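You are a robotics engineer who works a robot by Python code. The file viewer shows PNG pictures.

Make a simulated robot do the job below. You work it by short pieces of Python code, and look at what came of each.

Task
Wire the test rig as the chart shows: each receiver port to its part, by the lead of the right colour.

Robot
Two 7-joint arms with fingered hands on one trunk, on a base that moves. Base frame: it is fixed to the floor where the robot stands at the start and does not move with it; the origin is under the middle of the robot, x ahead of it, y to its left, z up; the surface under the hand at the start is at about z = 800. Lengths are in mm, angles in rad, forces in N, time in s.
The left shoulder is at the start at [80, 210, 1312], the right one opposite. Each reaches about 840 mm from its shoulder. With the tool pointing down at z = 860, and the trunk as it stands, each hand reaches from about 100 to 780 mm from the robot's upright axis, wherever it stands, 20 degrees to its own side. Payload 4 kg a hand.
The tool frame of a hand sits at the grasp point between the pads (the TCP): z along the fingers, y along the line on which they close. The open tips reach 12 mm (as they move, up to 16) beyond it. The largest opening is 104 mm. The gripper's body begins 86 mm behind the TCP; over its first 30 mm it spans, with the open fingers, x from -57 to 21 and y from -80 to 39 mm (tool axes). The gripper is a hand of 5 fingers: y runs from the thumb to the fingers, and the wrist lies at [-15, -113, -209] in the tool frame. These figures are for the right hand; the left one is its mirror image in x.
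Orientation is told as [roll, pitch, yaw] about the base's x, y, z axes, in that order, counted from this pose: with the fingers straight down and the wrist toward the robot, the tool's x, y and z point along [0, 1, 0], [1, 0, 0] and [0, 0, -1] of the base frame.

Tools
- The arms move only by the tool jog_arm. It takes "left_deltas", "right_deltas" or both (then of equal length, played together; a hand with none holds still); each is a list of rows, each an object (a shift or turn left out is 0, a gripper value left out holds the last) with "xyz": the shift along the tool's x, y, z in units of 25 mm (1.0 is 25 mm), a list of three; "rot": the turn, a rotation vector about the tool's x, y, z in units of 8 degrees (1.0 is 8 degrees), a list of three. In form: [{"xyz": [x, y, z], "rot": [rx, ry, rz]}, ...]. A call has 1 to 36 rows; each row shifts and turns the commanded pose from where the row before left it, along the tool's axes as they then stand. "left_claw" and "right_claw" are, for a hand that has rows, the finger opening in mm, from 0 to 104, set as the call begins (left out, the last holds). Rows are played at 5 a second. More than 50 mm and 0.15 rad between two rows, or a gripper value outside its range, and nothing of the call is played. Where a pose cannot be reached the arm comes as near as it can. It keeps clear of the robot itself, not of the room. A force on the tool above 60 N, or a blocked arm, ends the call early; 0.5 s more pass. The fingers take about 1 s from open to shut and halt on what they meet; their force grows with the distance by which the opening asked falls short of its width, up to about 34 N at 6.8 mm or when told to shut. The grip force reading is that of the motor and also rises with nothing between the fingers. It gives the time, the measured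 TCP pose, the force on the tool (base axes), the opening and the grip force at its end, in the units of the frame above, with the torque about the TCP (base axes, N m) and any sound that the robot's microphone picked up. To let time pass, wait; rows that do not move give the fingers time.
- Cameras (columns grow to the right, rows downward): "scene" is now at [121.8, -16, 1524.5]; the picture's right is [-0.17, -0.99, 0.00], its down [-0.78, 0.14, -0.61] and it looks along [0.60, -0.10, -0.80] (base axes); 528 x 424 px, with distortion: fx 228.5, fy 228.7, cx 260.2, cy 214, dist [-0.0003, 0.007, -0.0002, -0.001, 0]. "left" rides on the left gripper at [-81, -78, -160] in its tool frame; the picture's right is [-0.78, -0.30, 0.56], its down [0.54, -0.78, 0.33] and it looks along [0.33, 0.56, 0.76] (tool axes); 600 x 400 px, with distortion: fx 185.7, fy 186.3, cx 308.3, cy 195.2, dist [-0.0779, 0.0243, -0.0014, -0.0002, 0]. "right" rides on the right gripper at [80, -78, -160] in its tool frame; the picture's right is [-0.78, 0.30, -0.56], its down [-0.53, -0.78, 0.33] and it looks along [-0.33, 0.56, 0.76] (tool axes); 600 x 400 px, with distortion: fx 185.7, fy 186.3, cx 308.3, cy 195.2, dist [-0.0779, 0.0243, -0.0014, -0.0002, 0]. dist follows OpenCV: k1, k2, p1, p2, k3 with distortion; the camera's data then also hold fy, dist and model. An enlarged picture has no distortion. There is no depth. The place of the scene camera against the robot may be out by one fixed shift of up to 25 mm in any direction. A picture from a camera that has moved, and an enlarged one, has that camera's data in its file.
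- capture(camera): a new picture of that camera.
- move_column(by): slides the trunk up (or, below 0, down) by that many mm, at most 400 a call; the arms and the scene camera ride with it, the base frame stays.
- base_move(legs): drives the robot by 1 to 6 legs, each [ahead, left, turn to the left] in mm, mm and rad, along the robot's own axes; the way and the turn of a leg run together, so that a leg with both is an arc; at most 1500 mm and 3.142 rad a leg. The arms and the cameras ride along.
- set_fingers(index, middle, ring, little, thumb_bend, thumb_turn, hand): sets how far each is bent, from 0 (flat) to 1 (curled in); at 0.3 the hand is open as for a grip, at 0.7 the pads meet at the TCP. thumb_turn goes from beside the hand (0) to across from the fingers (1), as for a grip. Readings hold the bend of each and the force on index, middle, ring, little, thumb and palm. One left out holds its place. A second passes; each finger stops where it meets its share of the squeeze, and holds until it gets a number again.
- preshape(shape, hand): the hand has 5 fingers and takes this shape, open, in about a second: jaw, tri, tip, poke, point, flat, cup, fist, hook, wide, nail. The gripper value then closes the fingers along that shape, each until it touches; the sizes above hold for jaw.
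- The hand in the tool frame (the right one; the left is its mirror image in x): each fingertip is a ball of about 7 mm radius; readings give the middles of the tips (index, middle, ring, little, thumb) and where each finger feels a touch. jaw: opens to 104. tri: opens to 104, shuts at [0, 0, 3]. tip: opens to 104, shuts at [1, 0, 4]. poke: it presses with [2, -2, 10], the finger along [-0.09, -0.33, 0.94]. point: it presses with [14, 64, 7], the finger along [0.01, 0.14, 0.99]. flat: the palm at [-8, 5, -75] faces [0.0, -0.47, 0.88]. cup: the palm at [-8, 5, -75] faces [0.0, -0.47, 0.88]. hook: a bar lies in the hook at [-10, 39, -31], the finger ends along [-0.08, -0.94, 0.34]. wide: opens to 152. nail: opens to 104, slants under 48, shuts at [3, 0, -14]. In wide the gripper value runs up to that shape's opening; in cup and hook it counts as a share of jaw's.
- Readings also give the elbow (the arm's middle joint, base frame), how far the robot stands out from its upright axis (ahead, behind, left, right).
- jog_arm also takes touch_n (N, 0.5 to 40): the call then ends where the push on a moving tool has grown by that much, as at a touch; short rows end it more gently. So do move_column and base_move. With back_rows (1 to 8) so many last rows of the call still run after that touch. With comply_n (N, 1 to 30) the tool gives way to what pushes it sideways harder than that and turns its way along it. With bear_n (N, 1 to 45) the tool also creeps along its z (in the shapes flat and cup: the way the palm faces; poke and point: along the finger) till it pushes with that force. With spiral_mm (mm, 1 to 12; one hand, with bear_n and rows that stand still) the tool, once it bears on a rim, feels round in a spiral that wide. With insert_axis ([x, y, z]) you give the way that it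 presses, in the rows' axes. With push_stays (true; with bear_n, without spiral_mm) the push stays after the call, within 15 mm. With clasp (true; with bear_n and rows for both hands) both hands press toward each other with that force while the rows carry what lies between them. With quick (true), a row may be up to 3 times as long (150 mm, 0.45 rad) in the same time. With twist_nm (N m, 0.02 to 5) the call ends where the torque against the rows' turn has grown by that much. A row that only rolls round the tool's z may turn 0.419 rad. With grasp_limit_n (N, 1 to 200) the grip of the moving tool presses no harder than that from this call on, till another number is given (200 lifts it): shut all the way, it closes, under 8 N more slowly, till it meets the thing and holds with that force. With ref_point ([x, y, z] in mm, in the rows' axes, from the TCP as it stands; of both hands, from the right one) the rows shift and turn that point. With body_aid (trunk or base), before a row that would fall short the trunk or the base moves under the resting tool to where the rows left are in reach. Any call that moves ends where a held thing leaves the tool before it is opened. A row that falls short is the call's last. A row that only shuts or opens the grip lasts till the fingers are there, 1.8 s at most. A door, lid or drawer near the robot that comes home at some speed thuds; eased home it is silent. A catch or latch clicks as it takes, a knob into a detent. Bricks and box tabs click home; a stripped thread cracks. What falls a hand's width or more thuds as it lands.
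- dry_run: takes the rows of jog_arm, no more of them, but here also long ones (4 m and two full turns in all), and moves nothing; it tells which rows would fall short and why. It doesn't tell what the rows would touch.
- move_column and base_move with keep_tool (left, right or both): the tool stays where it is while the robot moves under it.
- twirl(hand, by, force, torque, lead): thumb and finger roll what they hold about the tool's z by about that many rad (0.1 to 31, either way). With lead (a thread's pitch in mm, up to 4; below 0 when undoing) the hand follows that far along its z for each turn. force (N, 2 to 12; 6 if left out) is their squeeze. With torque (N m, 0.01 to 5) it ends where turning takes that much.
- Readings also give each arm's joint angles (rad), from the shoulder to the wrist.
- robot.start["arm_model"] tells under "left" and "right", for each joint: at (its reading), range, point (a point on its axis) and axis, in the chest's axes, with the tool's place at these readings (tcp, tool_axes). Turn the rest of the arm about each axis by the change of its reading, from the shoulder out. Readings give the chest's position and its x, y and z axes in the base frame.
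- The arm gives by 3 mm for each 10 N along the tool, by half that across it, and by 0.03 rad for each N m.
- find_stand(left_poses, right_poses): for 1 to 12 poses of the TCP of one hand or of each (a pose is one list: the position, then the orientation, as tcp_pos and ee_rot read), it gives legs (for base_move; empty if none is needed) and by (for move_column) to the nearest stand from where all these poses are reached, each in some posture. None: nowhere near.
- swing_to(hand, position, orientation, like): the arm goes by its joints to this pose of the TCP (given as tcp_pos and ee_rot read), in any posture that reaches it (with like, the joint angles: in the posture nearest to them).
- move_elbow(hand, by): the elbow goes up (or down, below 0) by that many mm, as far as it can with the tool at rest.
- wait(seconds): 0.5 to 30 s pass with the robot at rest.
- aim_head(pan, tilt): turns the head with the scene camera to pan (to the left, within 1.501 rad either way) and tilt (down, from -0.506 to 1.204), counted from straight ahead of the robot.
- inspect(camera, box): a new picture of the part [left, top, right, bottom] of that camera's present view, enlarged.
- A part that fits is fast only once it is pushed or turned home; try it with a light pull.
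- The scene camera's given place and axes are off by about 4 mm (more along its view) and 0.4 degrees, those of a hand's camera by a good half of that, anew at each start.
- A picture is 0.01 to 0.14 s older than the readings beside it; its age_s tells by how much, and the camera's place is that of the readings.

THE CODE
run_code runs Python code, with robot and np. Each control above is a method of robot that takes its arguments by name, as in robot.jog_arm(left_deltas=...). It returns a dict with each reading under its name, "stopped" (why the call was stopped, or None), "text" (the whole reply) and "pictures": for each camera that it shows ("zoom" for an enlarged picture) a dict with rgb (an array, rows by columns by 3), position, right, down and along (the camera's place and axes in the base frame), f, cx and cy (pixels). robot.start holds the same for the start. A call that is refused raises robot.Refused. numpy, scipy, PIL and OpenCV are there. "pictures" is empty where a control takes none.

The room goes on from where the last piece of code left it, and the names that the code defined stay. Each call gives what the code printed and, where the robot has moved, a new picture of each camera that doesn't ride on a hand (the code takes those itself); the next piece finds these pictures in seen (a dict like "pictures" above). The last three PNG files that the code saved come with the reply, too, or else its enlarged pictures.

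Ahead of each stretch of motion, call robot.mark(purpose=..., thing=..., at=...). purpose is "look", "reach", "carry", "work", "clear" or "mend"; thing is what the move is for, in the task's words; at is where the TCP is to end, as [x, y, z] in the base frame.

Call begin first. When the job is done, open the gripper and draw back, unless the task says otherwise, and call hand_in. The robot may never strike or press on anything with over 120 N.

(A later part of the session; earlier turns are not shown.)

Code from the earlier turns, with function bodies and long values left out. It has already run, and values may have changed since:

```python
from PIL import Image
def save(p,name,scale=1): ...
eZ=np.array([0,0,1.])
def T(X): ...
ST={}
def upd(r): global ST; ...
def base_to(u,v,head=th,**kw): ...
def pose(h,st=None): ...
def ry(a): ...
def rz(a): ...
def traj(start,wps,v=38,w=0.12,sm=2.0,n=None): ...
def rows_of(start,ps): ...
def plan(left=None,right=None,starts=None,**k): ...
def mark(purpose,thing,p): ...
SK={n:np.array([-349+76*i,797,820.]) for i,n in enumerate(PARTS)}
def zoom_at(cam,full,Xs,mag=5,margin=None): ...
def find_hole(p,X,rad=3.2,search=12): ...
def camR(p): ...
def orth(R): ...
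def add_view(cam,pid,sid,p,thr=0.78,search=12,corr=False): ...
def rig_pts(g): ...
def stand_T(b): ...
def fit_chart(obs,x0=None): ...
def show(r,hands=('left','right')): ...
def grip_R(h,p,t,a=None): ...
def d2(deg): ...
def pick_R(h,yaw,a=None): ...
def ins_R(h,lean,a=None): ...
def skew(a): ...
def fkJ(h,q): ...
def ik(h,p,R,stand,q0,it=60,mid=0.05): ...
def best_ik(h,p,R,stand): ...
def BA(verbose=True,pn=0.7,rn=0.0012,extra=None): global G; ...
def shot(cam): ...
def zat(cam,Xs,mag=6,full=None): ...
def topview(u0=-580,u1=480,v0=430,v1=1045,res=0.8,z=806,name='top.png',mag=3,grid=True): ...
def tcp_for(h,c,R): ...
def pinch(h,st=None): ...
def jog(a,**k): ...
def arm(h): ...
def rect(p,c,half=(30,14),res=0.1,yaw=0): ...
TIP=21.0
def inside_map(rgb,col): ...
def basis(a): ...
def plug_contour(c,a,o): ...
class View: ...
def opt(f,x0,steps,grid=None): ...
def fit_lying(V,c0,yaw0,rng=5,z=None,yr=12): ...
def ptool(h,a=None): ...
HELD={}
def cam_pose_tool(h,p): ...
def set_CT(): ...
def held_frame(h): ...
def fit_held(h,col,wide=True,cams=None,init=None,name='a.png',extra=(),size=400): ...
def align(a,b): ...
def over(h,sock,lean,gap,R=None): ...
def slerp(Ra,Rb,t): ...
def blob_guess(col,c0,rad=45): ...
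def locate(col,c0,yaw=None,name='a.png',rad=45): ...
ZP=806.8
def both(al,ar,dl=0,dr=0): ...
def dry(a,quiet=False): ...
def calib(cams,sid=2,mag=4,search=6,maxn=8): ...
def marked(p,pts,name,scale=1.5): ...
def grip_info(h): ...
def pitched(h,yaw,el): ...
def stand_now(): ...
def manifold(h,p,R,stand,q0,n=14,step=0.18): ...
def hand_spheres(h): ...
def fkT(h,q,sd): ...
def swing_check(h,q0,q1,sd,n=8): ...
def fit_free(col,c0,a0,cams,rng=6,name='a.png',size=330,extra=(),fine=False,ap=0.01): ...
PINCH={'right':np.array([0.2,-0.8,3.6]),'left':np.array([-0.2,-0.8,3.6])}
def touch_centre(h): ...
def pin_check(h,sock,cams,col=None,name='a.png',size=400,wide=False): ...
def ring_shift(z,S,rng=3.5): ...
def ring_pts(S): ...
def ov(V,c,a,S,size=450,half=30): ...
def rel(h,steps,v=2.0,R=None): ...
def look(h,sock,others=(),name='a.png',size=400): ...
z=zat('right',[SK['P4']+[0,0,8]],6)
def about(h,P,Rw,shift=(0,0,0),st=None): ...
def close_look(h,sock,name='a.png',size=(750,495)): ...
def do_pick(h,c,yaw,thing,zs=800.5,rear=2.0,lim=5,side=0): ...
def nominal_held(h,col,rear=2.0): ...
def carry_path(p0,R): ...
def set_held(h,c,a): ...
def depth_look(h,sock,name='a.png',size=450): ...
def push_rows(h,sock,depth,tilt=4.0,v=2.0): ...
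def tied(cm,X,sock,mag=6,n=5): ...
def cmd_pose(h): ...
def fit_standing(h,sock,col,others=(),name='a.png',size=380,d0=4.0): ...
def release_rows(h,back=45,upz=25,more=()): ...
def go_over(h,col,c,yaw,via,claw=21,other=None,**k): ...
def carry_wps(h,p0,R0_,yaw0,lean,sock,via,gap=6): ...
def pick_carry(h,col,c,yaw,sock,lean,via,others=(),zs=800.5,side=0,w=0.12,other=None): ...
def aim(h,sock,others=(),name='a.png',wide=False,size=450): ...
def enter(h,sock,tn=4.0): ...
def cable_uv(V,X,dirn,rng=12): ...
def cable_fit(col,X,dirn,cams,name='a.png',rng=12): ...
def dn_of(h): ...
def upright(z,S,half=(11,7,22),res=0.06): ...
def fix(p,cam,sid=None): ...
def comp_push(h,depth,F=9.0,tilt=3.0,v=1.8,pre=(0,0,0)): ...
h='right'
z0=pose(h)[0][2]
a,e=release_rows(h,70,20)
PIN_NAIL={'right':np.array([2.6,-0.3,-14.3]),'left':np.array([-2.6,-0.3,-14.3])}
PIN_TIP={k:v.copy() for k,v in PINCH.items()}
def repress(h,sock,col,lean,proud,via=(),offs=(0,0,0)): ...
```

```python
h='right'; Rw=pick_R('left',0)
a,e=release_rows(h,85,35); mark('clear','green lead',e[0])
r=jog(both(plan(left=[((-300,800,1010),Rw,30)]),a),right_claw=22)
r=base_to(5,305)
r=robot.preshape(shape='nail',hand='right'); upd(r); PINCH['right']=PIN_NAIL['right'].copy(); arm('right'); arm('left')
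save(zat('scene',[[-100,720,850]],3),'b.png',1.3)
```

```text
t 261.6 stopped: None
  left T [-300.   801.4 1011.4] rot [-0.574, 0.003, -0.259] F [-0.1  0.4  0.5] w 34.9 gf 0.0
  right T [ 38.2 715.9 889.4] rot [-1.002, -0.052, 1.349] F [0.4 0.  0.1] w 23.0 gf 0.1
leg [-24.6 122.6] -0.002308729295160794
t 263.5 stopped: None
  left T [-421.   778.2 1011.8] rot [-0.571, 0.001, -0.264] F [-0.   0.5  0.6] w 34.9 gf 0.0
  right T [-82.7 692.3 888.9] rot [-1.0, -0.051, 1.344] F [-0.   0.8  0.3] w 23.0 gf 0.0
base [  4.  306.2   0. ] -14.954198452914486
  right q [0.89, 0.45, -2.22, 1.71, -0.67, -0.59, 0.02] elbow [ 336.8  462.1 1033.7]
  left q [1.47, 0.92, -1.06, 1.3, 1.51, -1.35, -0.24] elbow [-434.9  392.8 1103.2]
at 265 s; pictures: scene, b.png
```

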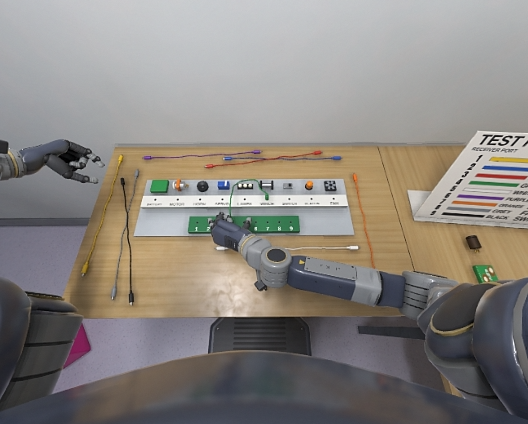

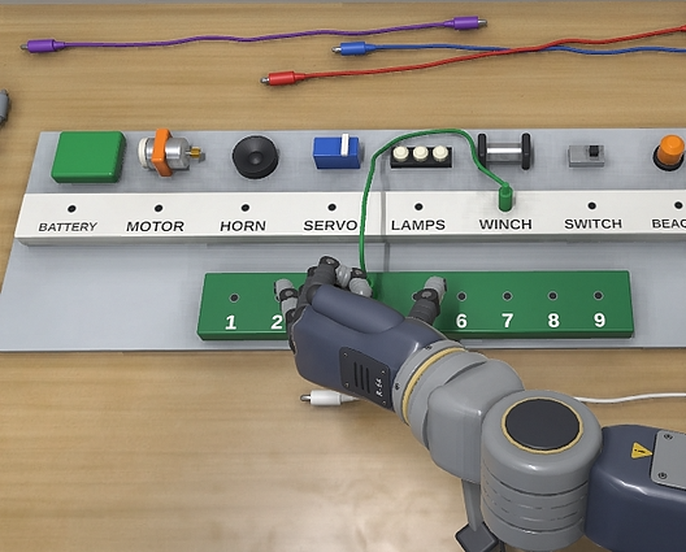

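```python
cg,yg=locate('white',(-118,634),180,name='b.png')
p,Rm=pose(h)
res=go_over('right','white',cg,yg,[((-90,650,890),0.1)],claw=22,w=0.13); print(ST['right_fingertips'])
```

```text
white at [-115.9  633.8  806.8] yaw 180.2 score 0.47
t 272.8 stopped: None
  right T [-123.   633.   813.9] rot [0.576, -0.001, -0.248] F [0.2 0.3 0.5] w 21.9 gf 0.0
  right q [1.02, 0.2, -2.22, 1.56, -0.44, -0.77, 1.67] elbow [ 285.8  410.2 1004.7]
  hand camera [-118.   633.   806.8] 180.5 score 0.43 pinch [-117.4  632.7  827.3]
[[2.8, 18.2, -14.7], [-9.1, -5.1, -46.3], [-25.0, -7.1, -54.9], [-35.2, -8.9, -61.0], [1.8, -18.4, -14.4]]
at 273 s; pictures: scene, b.png, a.png
```

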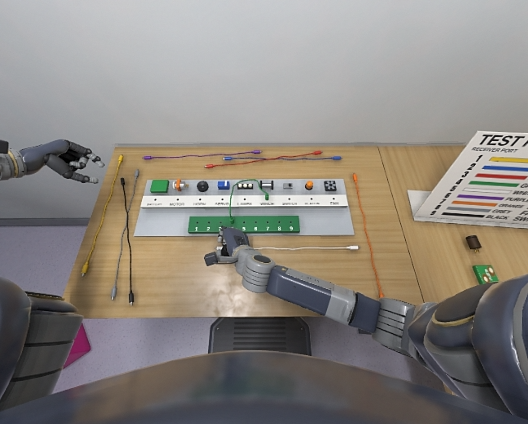

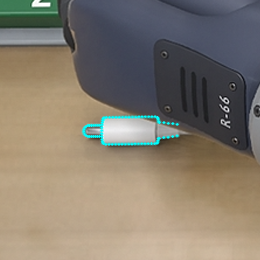

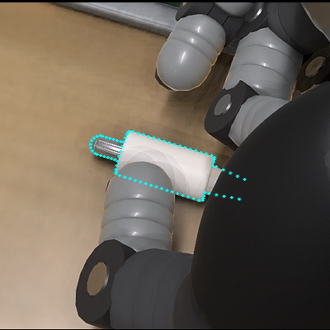

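```python
c2,y2=res; g=c2-2*d2(y2); d=g-pinch(h); 
r=jog(rel(h,[((d[0],d[1],816-pinch(h)[2]),5),((0,0,-10),1.4)]),touch_n=2.5)
dn=(pose(h)[1].T@-eZ).tolist()
r=jog({h+'_deltas':[{}]*2},bear_n=3,insert_axis=dn); print(pinch(h),r['right_touch'],r['right_finger forces'],r['right_fingertips'])
V=View(zat(h,[c2],5),'white'); c3,y3,sc=fit_lying(V,c2,y2,1.7); print(c3,y3); Image.fromarray(V.overlay(c3,d2(y3),400,45)).save('a.png')
```

```text
t 274.5 stopped: stopped in row 6 (right hand): the force on the tool changed by as much as was asked; the commanded pose now lies on the row's line, as far along as the tool got
  right T [-120.7  633.7  803. ] rot [0.576, -0.003, -0.25] F [ 0.1 -0.9 -0.4] w 21.3 gf 0.0
t 275.3 stopped: None
  right T [-121.7  634.   801.9] rot [0.576, -0.008, -0.248] F [ 0.2 -2.8  2.7] w 22.0 gf 0.0
[-116.1  633.7  815.3] [[-0.9, 45.7, -27.5], None, None, None, None] [4.3, 0.0, 0.0, 0.0, 0.1, 0.0] [[3.3, 17.7, -14.2], [-9.1, -5.1, -46.3], [-25.0, -7.1, -54.9], [-35.2, -8.9, -61.0], [1.8, -18.4, -14.4]]
[-117.   632.1  806.8] 180.5681796376515
at 275 s; pictures: scene, a.png
```

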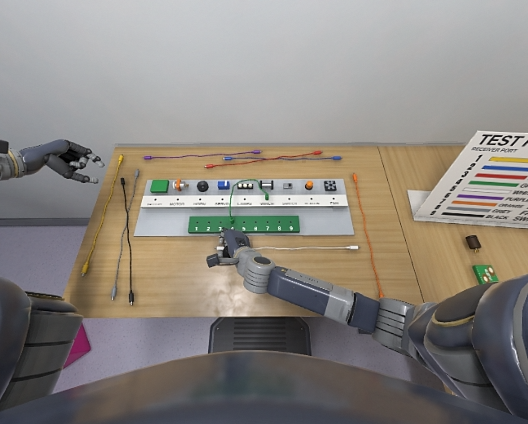

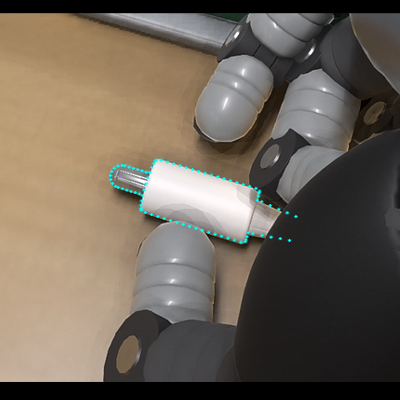

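```python
import inspect as _i, types
r=robot.wait(seconds=0.5) if False else None
print({k:(v if k not in('text','pictures') else '') for k,v in ST.items() if k.startswith('right') or k in('clock',)})
topview(); save(shot('right'),'a.png',1.5); save(shot('scene'),'b.png',1.6)
```

```text
{'clock': 275.3, 'right_tcp_pos': [644.1, -44.3, 801.9], 'right_ee_rot': [0.576, -0.008, -0.248], 'right_ft_force': [-2.8, 0.5, 2.7], 'right_mean force': [-1.03, 0.73, 1.64], 'right_torque': [-0.1, -0.19, -0.05], 'right_grip_width': 22.0, 'right_finger_force': 0.0, 'right_shape': 'nail', 'right_bend': [0.72, 0.93, 0.95, 0.96, 0.5, 1.0], 'right_finger forces': [4.3, 0.0, 0.0, 0.0, 0.1, 0.0], 'right_fingertips': [[3.3, 17.7, -14.2], [-9.1, -5.1, -46.3], [-25.0, -7.1, -54.9], [-35.2, -8.9, -61.0], [1.8, -18.4, -14.4]], 'right_touch': [[-0.9, 45.7, -27.5], None, None, None, None], 'right_joint angles': [1.014, 0.202, -2.225, 1.508, -0.471, -0.728, 1.71], 'right_elbow': [322.4, -378.5, 1000.6], "right joints allow a turn about the tool's z of": [2.443, -5.934]}
at 275 s; pictures: top.png, a.png, b.png
```

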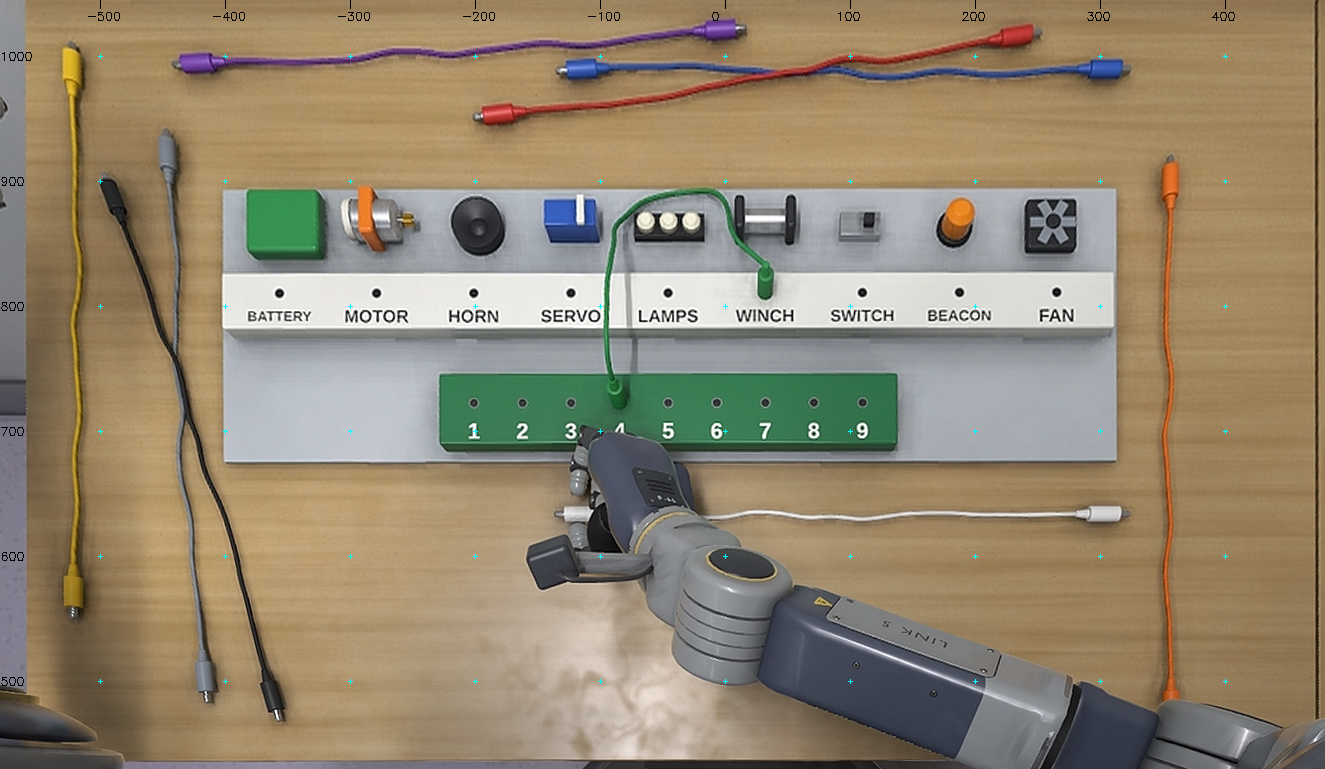

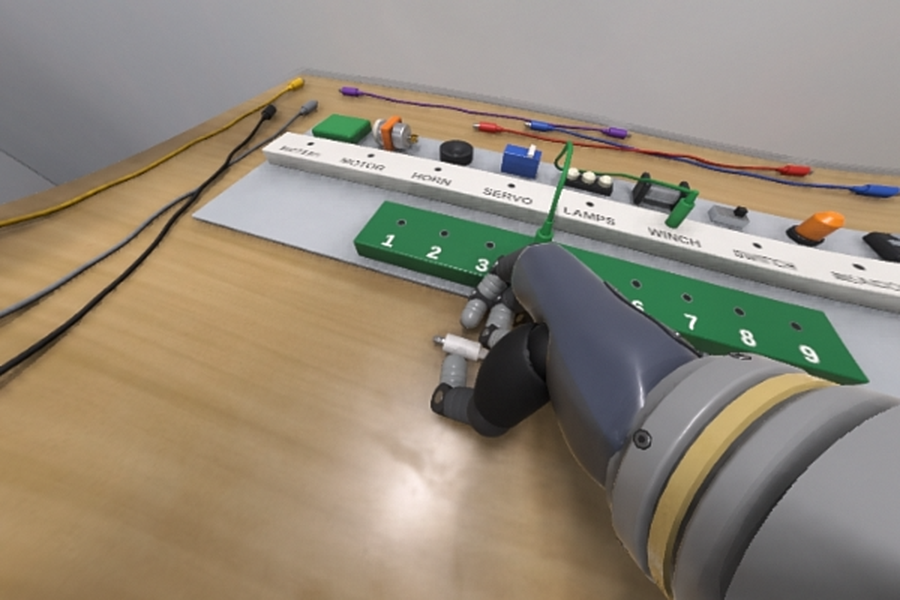

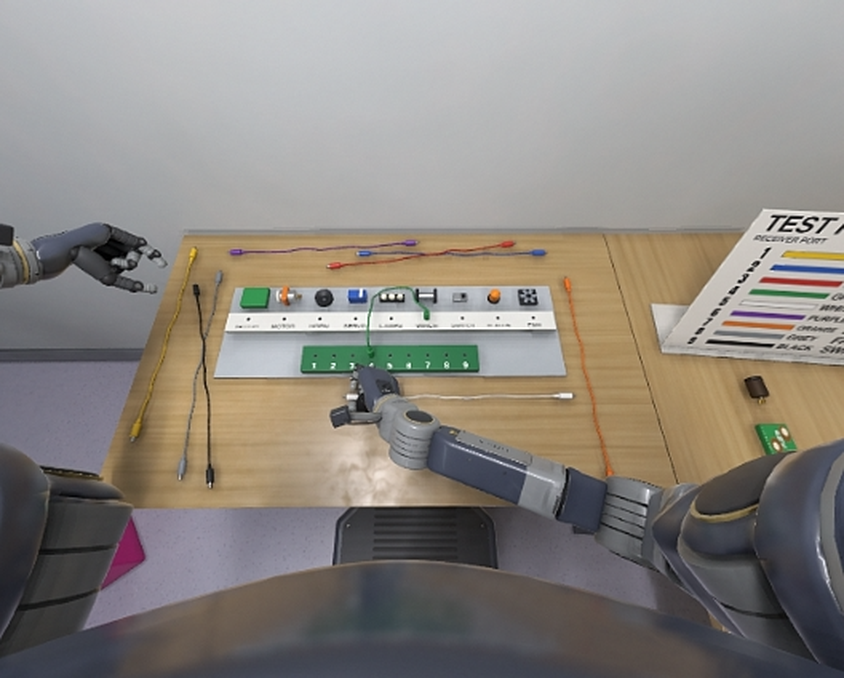

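```python
h='right'; p,Rm=cmd_pose(h); pm=pose(h)[0]; R=pick_R(h,180.5)
g=np.array([-115.5,627.0,809.0])
mark('reach','white lead',tcp_for(h,g,R))
a=plan(right=[(tcp_for(h,g+[0,1,7.5],R),R,5),(tcp_for(h,g,R),R,3.5)],starts={h:(p,Rm)},sm=1)
r=jog(a,touch_n=6); print(pinch(h)); grip_info(h); print(ST['right_touch'])
if not r['stopped'] and ST['right_finger forces'][0]<2.5:
    dn=(pose(h)[1].T@-eZ).tolist()
    r=robot.jog_arm(right_deltas=[{}]*2,bear_n=3,insert_axis=dn); upd(r); print(' on table: pinch',pinch(h),'F',T(r[h+'_ft_force']),r[h+'_finger forces'],r['right_touch'],r['right_fingertips'])
save(zat('right',[[-117,630,806]],4),'a.png',1)
```

```text
t 276.8 stopped: None
  right T [-121.3  625.2  795.4] rot [0.574, 0.01, -0.253] F [0.1 0.1 1.1] w 21.5 gf 0.1
[-115.7  625.   808.8]
 grip right: w 21.5 f [0.0, 0.7, 0.1, 0.1, 0.0, 0.0] sep 37.0 | finger1 touch [-12.4, 6.2, -22.9]
[None, [-12.4, 6.2, -22.9], None, None, None]
 on table: pinch [-115.   624.4  808.4] F [1.1 0.1 3.4] [0.2, 1.4, 0.2, 0.0, 1.6, 0.0] [None, [-12.3, 5.5, -23.7], [-33.9, 24.0, -27.6], None, [-1.7, -20.9, -7.3]] [[3.5, 18.8, -14.2], [-9.1, -5.1, -46.3], [-24.9, -8.0, -54.8], [-35.2, -8.9, -61.0], [1.8, -18.4, -14.4]]
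at 278 s; pictures: scene, a.png
```

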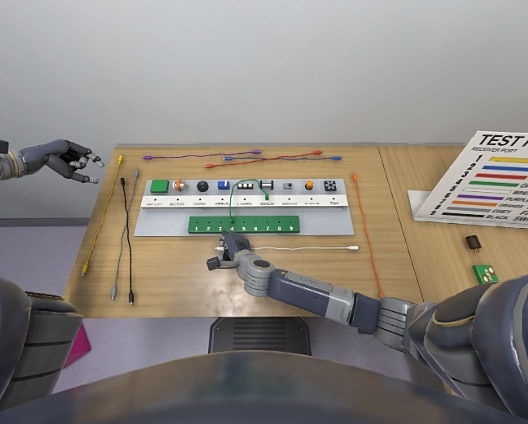

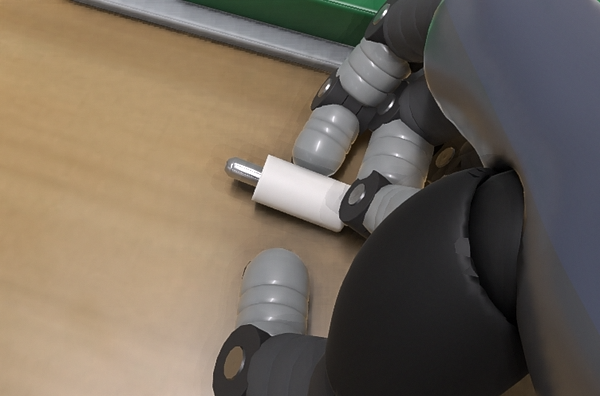

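```python
h='right'; V=View(zat(h,[[-117,630,806.5]],6),'white'); c,y,sc=fit_lying(V,np.array([-117,631,806.5]),180.5,5,z=806.5,yr=12); print(c,y,sc,ZP)
Image.fromarray(V.overlay(c,d2(y),500,45)).save('a.png')
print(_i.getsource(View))
z=zat('scene',[[303,634,806]],6); save(z,'b.png',1.5)
```

```text
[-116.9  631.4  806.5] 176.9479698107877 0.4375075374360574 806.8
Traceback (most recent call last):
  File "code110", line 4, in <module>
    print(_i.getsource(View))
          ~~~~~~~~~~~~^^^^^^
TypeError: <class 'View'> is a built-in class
at 278 s; pictures: a.png
```

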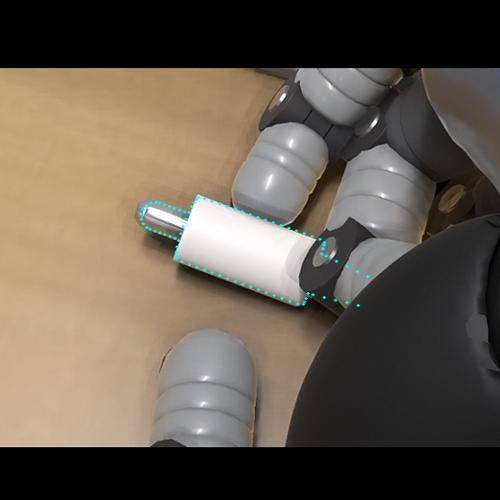

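```python
ANG=60.0
h='right'; R=pick_R(h,178.5); g=np.array([-117.2,631.4,808.6])-17.9*d2(177.5); g[1]-=1.0; print(g)
st=cmd_pose(h); p0=pinch(h)
mark('reach','white lead',tcp_for(h,g,R))
a=plan(right=[(tcp_for(h,p0+[2,0,8],R),R,5),(tcp_for(h,g+[0,0,8],R),R,9),(tcp_for(h,g,R),R,3.5)],starts={h:st},sm=1)
r=jog(a,right_claw=17,touch_n=6); print(pinch(h),ST['right_finger forces'],ST['right_touch'])
if not r['stopped'] and max(ST['right_finger forces'])<2.5:
    dn=(pose(h)[1].T@-eZ).tolist()
    r=robot.jog_arm(right_deltas=[{}]*2,bear_n=3,insert_axis=dn); upd(r); print(' on table: pinch',pinch(h),'F',T(r[h+'_ft_force']),r[h+'_finger forces'],r['right_touch'],r['right_fingertips'])
V=View(zat(h,[[-110,630,806.5]],6),'white'); c,y,sc=fit_lying(V,np.array([-117,631,806.5]),178,5,z=806.5,yr=12); print(c,y,sc)
Image.fromarray(V.overlay(c,d2(y),500,45)).save('a.png')
```

```text
[-99.3 629.6 808.6]
t 279.7 stopped: None
  right T [-103.5  631.1  795.2] rot [0.533, -0.004, -0.284] F [-0.1 -2.4  3.2] w 16.4 gf 0.0
[-98.5 630.6 808.8] [3.9, 0.0, 0.0, 0.0, 0.1, 0.0] [[-1.3, 48.8, -31.6], None, None, None, None]
[-117.8  628.4  806.5] 182.29544602154562 0.5281241083205825
at 280 s; pictures: scene, a.png
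```

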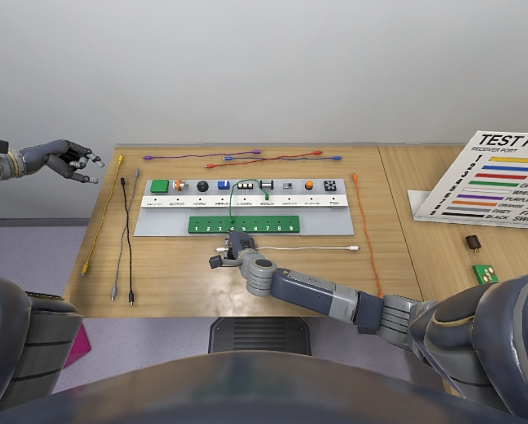

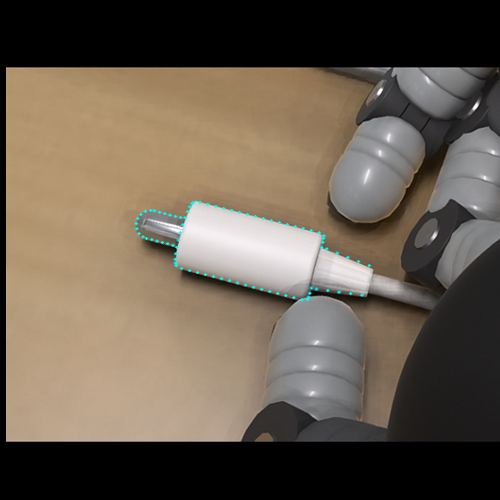

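```python
h='right'; R=pick_R(h,180); g=np.array([-99.7,627.3,808.4])
r=jog(plan(right=[(tcp_for(h,g,R),R,2.5)],starts={h:cmd_pose(h)},sm=1)); print(pinch(h),ST['right_finger forces'],ST['right_touch'])
dn=(pose(h)[1].T@-eZ).tolist()
if ST['right_finger forces'][0]<2.5:
    r=robot.jog_arm(right_deltas=[{}]*6,right_claw=0,grasp_limit_n=5,bear_n=3,insert_axis=dn); upd(r); print(' shut: pinch',pinch(h),'F',T(r[h+'_ft_force']),r['right_touch'],r['right_fingertips']); grip_info(h)
V=View(zat(h,[[-110,630,806.5]],6),'white'); c,y,sc=fit_lying(V,np.array([-117,628,806.5]),180,5,z=806.5,yr=12); print(c,y,sc)
Image.fromarray(V.overlay(c,d2(y),500,45)).save('a.png')
```

```text
t 280.8 stopped: None
  right T [-104.6  626.2  794.1] rot [0.516, 0.006, -0.258] F [-0.3 -0.5  0.3] w 16.5 gf 0.0
Traceback (most recent call last):
  File "code112", line 3, in <module>
    r=jog(plan(right=[(tcp_for(h,g,R),R,2.5)],starts={h:cmd_pose(h)},sm=1)); print(pinch(h),ST['right_finger forces'],ST['right_touch'])
                                                                                                                      ~~^^^^^^^^^^^^^^^
KeyError: 'right_touch'
at 281 s; pictures: scene
```

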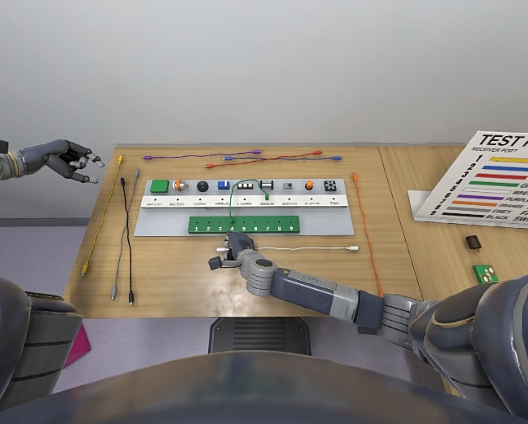

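```python
h='right'; print(pinch(h),ST['right_finger forces'])
dn=(pose(h)[1].T@-eZ).tolist()
r=robot.jog_arm(right_deltas=[{}]*6,right_claw=0,grasp_limit_n=5,bear_n=3,insert_axis=dn); upd(r); print(' shut: pinch',pinch(h),'F',T(r[h+'_ft_force']),r.get('right_touch'),r['right_fingertips']); grip_info(h)
V=View(zat(h,[[-110,630,806.5]],6),'white'); c,y,sc=fit_lying(V,np.array([-117,628,806.5]),180,5,z=806.5,yr=12); print(c,y,sc)
Image.fromarray(V.overlay(c,d2(y),500,45)).save('a.png')
```

```text
[-99.8 626.  807.8] [0.0, 0.0, 0.0, 0.0, 0.0, 0.0]
 shut: pinch [-100.3  626.4  807.3] F [-0.9  1.1  3.4] [[3.1, 6.0, -7.6], None, None, None, [6.4, -7.9, -8.1]] [[4.7, 7.6, -12.9], [-7.6, -3.6, -56.1], [-24.9, -6.3, -63.9], [-36.6, -6.4, -69.1], [2.5, -11.4, -14.8]]
 grip right: w 4.5 f [7.7, 0.0, 0.0, 0.0, 4.8, 0.0] sep 19.2 | idx tip[  4.7   7.6 -12.9] al 1.3 dn 5.4 y -1.6 ang 73 | thb tip[  2.5 -11.4 -14.8] al 6.7 dn 3.9 y 3.5 ang 48
[-118.6  625.2  806.5] 182.81229071513917 0.49057713491837135
at 283 s; pictures: scene, a.png
```

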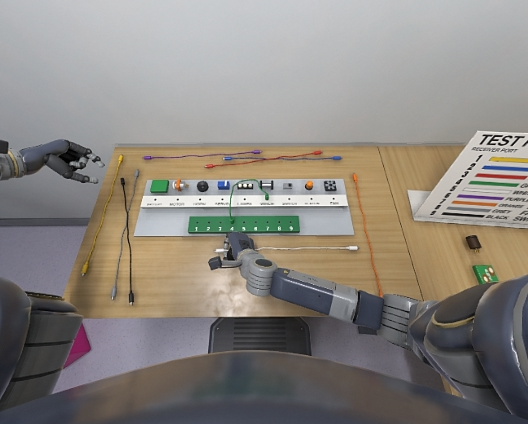

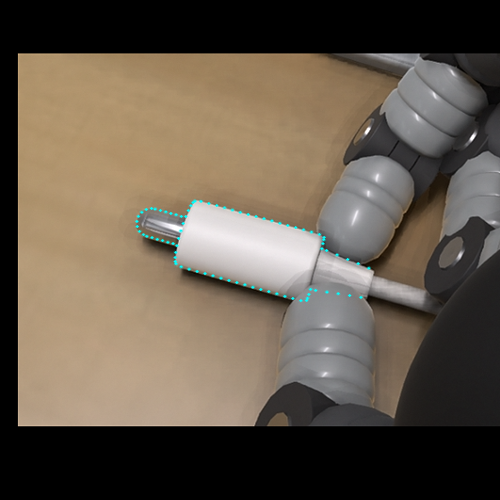

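```python
h='right'; st=cmd_pose(h); p=pose(h)[0]; R=st[1]
mark('carry','white lead to HORN',p+[0,-3,24])
r=jog(plan(right=[(p+[0,-1,10],R,6),(p+[0,-3,24],R,10)],starts={h:st},sm=1)); grip_info(h); print(r.get('right_touch'),r['right_fingertips'])
c0=pinch(h)+18.3*d2(181); 
c,a=fit_free('white',c0,d2(181),['right','scene'],rng=3,size=450)
p,Rm=pose(h); print('in tool',Rm.T@(c-p),Rm.T@a,ptool(h))
```

```text
t 284.5 stopped: None
  right T [-105.5  624.5  820.3] rot [0.516, 0.006, -0.258] F [ 1.  -0.8 -0.4] w 4.0 gf 3.5
 grip right: w 4.0 f [2.6, 0.0, 0.0, 0.1, 2.4, 0.0] sep 21.3 | idx tip[  4.7   7.6 -12.9] al 4.7 dn 2.9 y -5.7 ang 27 | thb tip[  2.5 -13.4 -15.5] al 8.4 dn 3.4 y 5.4 ang 32
[[7.3, 1.9, -8.0], None, None, None, [8.1, -8.0, -8.3]] [[4.7, 7.6, -12.9], [-7.5, -3.7, -54.4], [-25.1, -6.5, -62.1], [-36.7, -6.9, -67.2], [2.5, -13.4, -15.5]]
  white centre [-119.8  624.5  827.4] axis [-0.999, -0.05, -0.013] tip [-140.8  623.5  827.1] offs [0.9 0.1] score 0.93
in tool [16.   0.   0.9] [ 0.9 -0.   0.5] [0.9 0.  0.5]
at 285 s; pictures: scene, a.png
```

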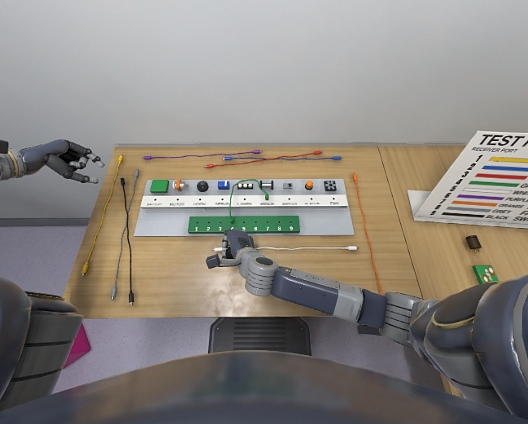

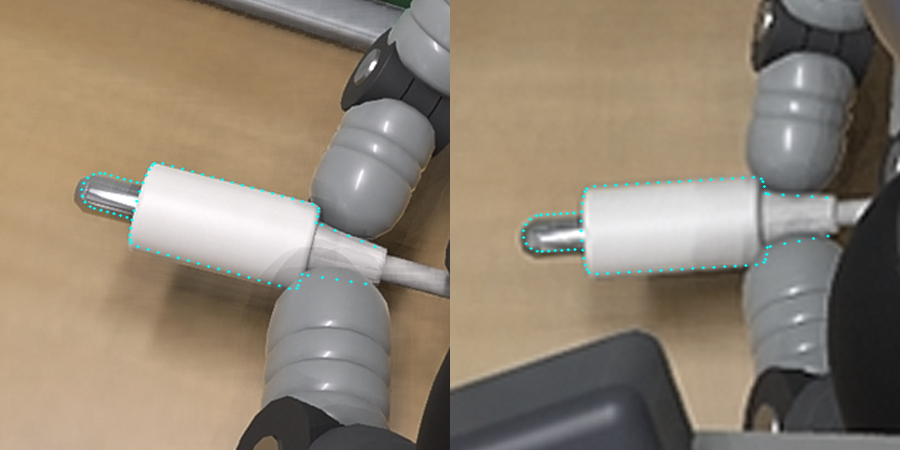

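```python
h='right'
zl=zat('left',[pinch(h)+[-10,0,-3]],6); save(zl,'b.png',1.5)
c,a=fit_free('white',pinch(h)+18.3*d2(182)+[0,0,-3],d2(182),['right','scene','left'],rng=4.5,size=400)
p,Rm=pose(h); print('in tool',Rm.T@(c-p),Rm.T@a,ptool(h),pinch(h))
```

```text
white centre [-119.1  622.5  831.6] axis [-0.996, -0.083, 0.018] tip [-140.1  620.8  832. ] offs [ 1.  -0.4  0.3  1. ] score 1.14
in tool [17.4 -2.  -3.1] [ 0.9 -0.1  0.5] [0.9 0.  0.5] [-100.7  624.2  834. ]
at 285 s; pictures: b.png, a.png
```

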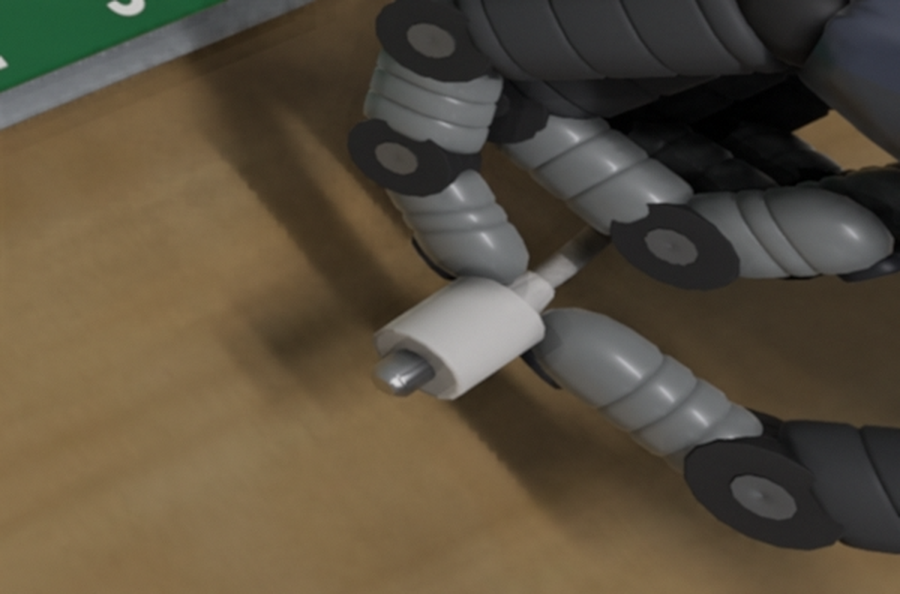

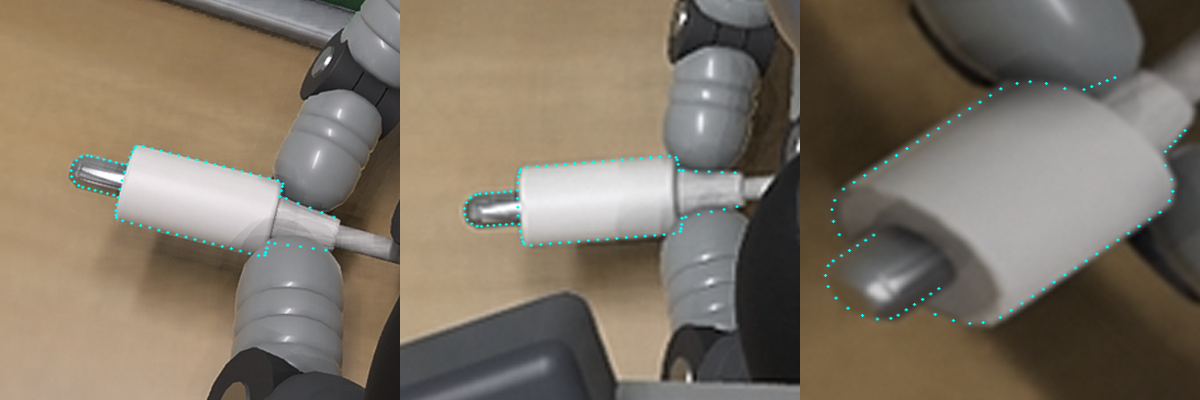

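```python
h='right'
r=jog({'right_deltas':[{}]*3},right_claw=0,grasp_limit_n=10); grip_info(h); print(r.get('right_touch'),r['right_fingertips'])
zl=zat('left',[pinch(h)+[-10,0,-3]],6); save(zl,'b.png',1.5)
c,a=fit_free('white',c,a,['right','scene','left'],rng=3,size=400)
p,Rm=pose(h); print('in tool',Rm.T@(c-p),np.round(Rm.T@a,3).tolist(),pinch(h))
```

```text
t 285.2 stopped: None
  right T [-105.5  624.7  820.1] rot [0.516, 0.006, -0.258] F [ 0.7 -0.5  0. ] w 4.5 gf 5.1
 grip right: w 4.5 f [4.3, 0.0, 0.0, 0.1, 4.0, 0.0] sep 20.5 | idx tip[  4.7   7.6 -12.9] al 4.3 dn 2.6 y -5.1 ang 27 | thb tip[  2.2 -12.6 -15.2] al 8.4 dn 4.2 y 5.1 ang 39
[[7.1, 2.5, -8.5], None, None, None, [7.4, -7.5, -7.4]] [[4.7, 7.6, -12.9], [-8.5, -2.5, -55.6], [-24.2, -5.6, -63.1], [-36.1, -5.3, -68.2], [2.2, -12.6, -15.2]]
  white centre [-118.7  622.7  831.3] axis [-0.997, -0.07, 0.015] tip [-139.7  621.3  831.6] offs [ 0.8 -0.4  0.4  0.8] score 1.27
in tool [17.1 -2.  -3.2] [0.875, -0.07, 0.479] [-100.7  624.5  833.8]
at 285 s; pictures: scene, b.png, a.png
```

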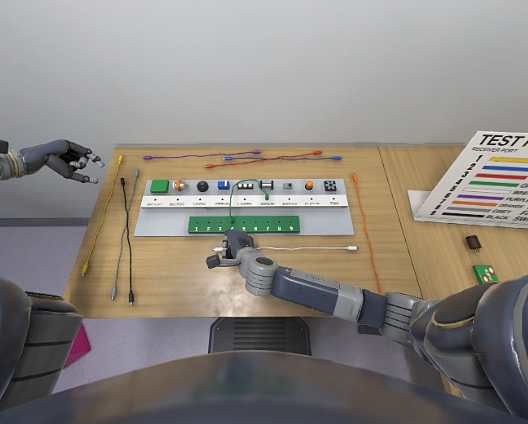

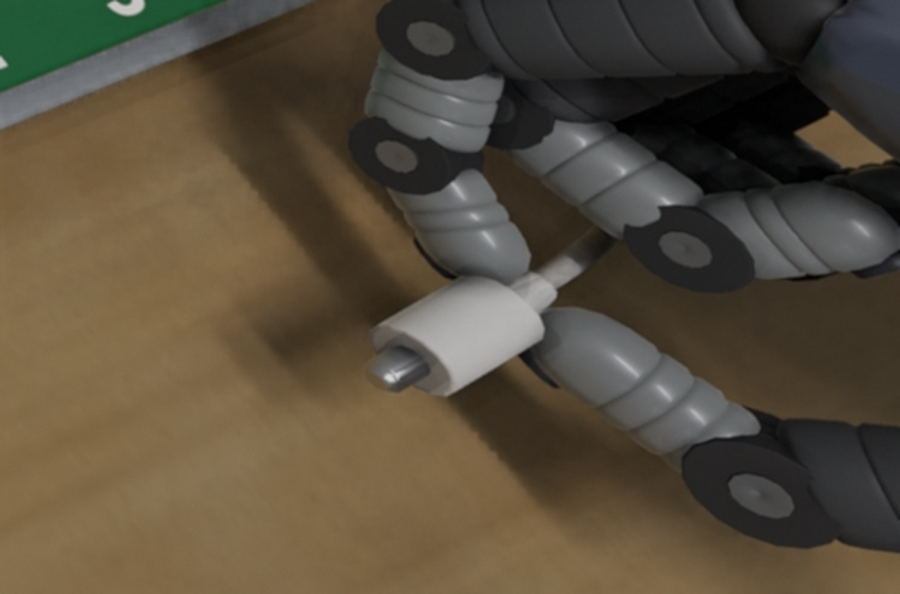

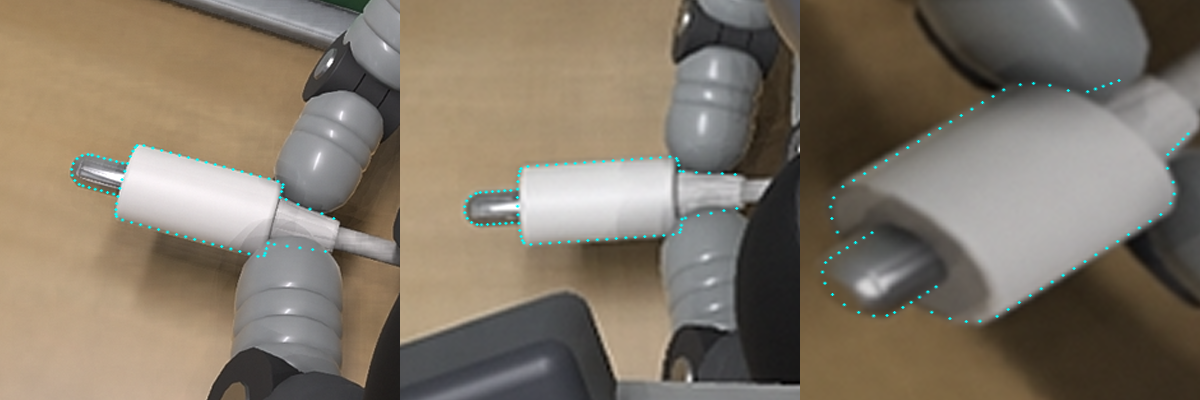

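```python
h='right'; HELD[h]=dict(col='white'); set_held(h,c,a); print(HELD[h]); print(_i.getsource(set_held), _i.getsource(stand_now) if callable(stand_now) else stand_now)
NECK=dict(c=HELD[h]['c'].copy(),a=HELD[h]['a'].copy())
sn=stand_now() if callable(stand_now) else stand_now
for lean in (225,240,255,270,285):
    tg,Rn=over(h,'HORN',lean,6); b=best_ik(h,tg,Rn,sn); print(lean,round(b[0],2),np.round(b[1],2).tolist(),'cam',tg+Rn@np.array([80,-78,-160.]))
arm('right'); print(T(shot('left')['position']))
```

```text
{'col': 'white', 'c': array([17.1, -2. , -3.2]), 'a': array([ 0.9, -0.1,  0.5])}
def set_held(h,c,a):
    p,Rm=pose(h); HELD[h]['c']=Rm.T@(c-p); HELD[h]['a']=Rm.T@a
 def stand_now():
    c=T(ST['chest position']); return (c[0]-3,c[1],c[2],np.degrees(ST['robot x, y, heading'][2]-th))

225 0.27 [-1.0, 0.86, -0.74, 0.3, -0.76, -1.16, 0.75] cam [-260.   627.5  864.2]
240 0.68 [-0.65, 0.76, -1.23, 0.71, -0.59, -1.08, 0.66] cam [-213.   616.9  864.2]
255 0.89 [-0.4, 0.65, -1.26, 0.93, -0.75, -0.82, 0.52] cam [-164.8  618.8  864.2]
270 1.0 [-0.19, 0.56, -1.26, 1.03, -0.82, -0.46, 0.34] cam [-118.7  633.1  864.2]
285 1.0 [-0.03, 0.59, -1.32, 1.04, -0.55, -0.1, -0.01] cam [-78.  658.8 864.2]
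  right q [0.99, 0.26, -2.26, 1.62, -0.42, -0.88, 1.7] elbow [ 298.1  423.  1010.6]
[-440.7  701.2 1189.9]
at 285 s; pictures: none, as the robot has not moved
```

```python
h='right'; lean=255; st=pose(h)
w_=carry_wps(h,st[0],st[1],180,lean,'HORN',[([-135,615,875],0.15,-12),([-185,650,915],0.55,-48),([-197,750,915],0.92,-84)],gap=5)[1:]
a=plan(right=w_); print(len(a['right_deltas']))
if dry(a,True):
    mark('carry','white lead to HORN',w_[-1][0]); r=jog(a); grip_info(h); arm(h)
    if not r['stopped'] and ST['right_finger forces'][0]>1: aim(h,'HORN',['left'],wide=True)
save(shot('right'),'b.png',1.3)
```

```text
23
t 291.0 stopped: None
  right T [-193.2  810.7  862.1] rot [-1.072, -0.076, 1.051] F [-0.4 -0.5 -0.6] w 0.0 gf 4.3
 grip right: w 0.0 f [4.1, 0.0, 0.0, 0.1, 3.9, 0.1] sep 16.8 | idx tip[  3.1   6.8 -12.2] al 4.5 dn 2.5 y -5.3 ang 25 | thb tip[  2.9  -9.9 -14.1] al 5.7 dn 3.6 y 5.3 ang 35
  right q [1.64, -0.56, -2.12, 0.92, -1.83, -0.23, 0.21] elbow [  63.   380.7 1033.1]
  own tie [0.7 0.3 0.9] score 0.49
   left tied by 2 [ 0.6 -1.1  0.2]
  fit along,up,y,pivot,yaw [-1.7 -0.   2.2  1.8  0.4] [np.float64(0.08), np.float64(0.03)] | tip - socket [-2.2 -1.2  6.1] tilt u,v deg [-1.2 -1.4]
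at 291 s; pictures: scene, a.png, b.png
```

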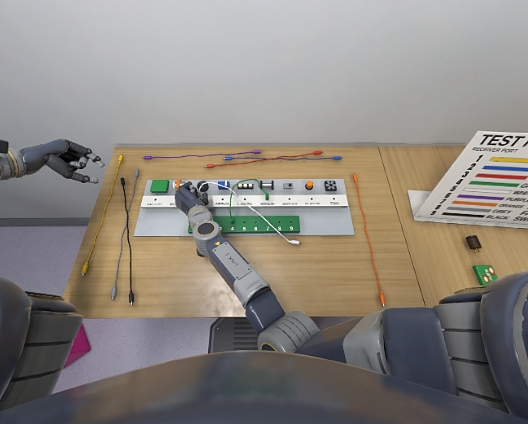

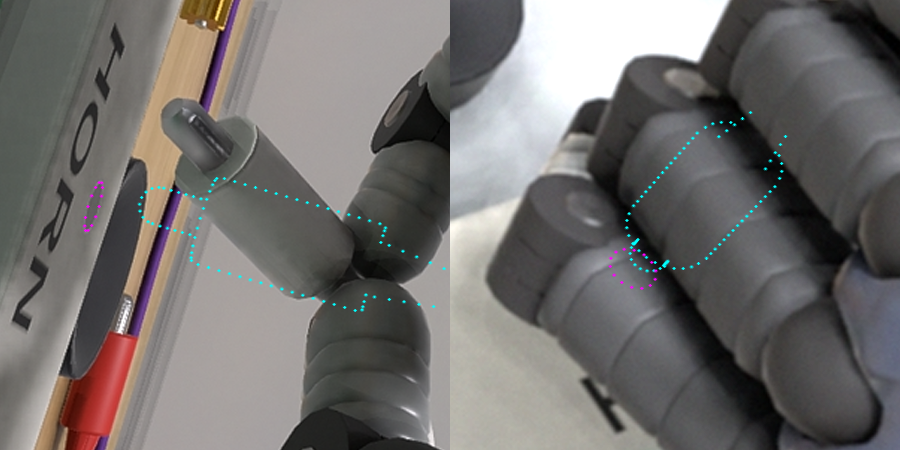

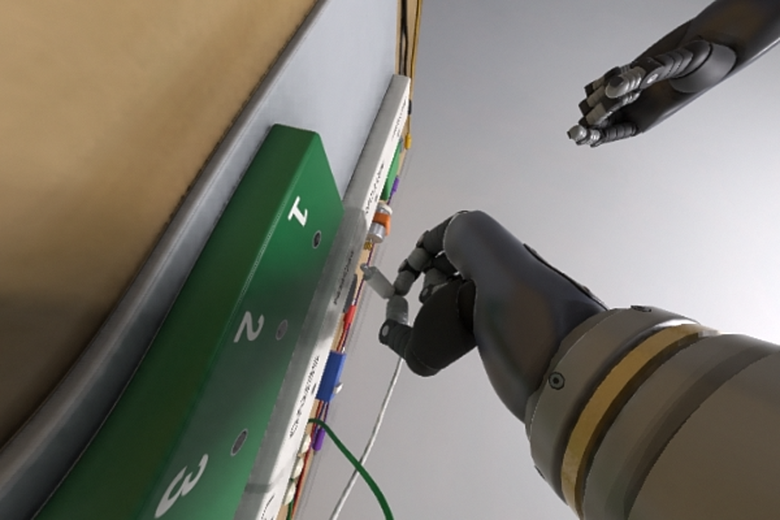

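```python
h='right'; p,Rm=pose(h); print(pinch(h),ST.get('right_touch'))
z=zat(h,[pinch(h)+[0,0,-12]],5); V=View(z,'white'); best=[]
P0=pinch(h); a0=Rm@ptool(h); at,up=held_frame(h); U=Rm@up; Y=Rm[:,1]
def pa(x):
    a=a0*np.cos(np.radians(x[0]))+U*np.sin(np.radians(x[0])); a=a*np.cos(np.radians(x[1]))+Y*np.sin(np.radians(x[1]))
    return P0+x[2]*a0+x[3]*U+x[4]*Y+12*a,a
for piv in (20,35,50):
    x,sc=opt(lambda x,mm:V.score(*pa(x),mm)-0.003*(x[3]+3)**2,[piv,25,5,-3,0],[4,4,1,1,1],[[-7,0,7],[-20,-10,0,10,20],[-2,0,2],[0],[-2,0,2]])
    best.append((sc,x)); print(sc,x)
x=max(best,key=lambda t:t[0])[1]; c,a=pa(x); print(c,np.round(a,2).tolist(),c+TIP*a)
Image.fromarray(V.overlay(c,a,560,36)).save('a.png')
save(zat('scene',[[-150,790,860]],4),'b.png',1.6); save(zat('left',[[-190,800,860]],4),'c.png',1.3)
```

```text
[-196.2  797.2  866.6] [[5.7, 1.5, -7.8], None, None, None, [6.0, -4.6, -8.1]]
0.16088209378459417 [20.  19.8  8.1 -2.2 -2.8]
0.16092634469712055 [26.7 17.9  8.5 -2.6 -2.7]
0.22736844973498738 [ 64.7 -12.7  15.5  -2.7  17.6]
[-214.   794.4  847.1] [-0.05, -0.89, -0.45] [-215.   775.7  837.6]
at 291 s; pictures: a.png, b.png, c.png
```

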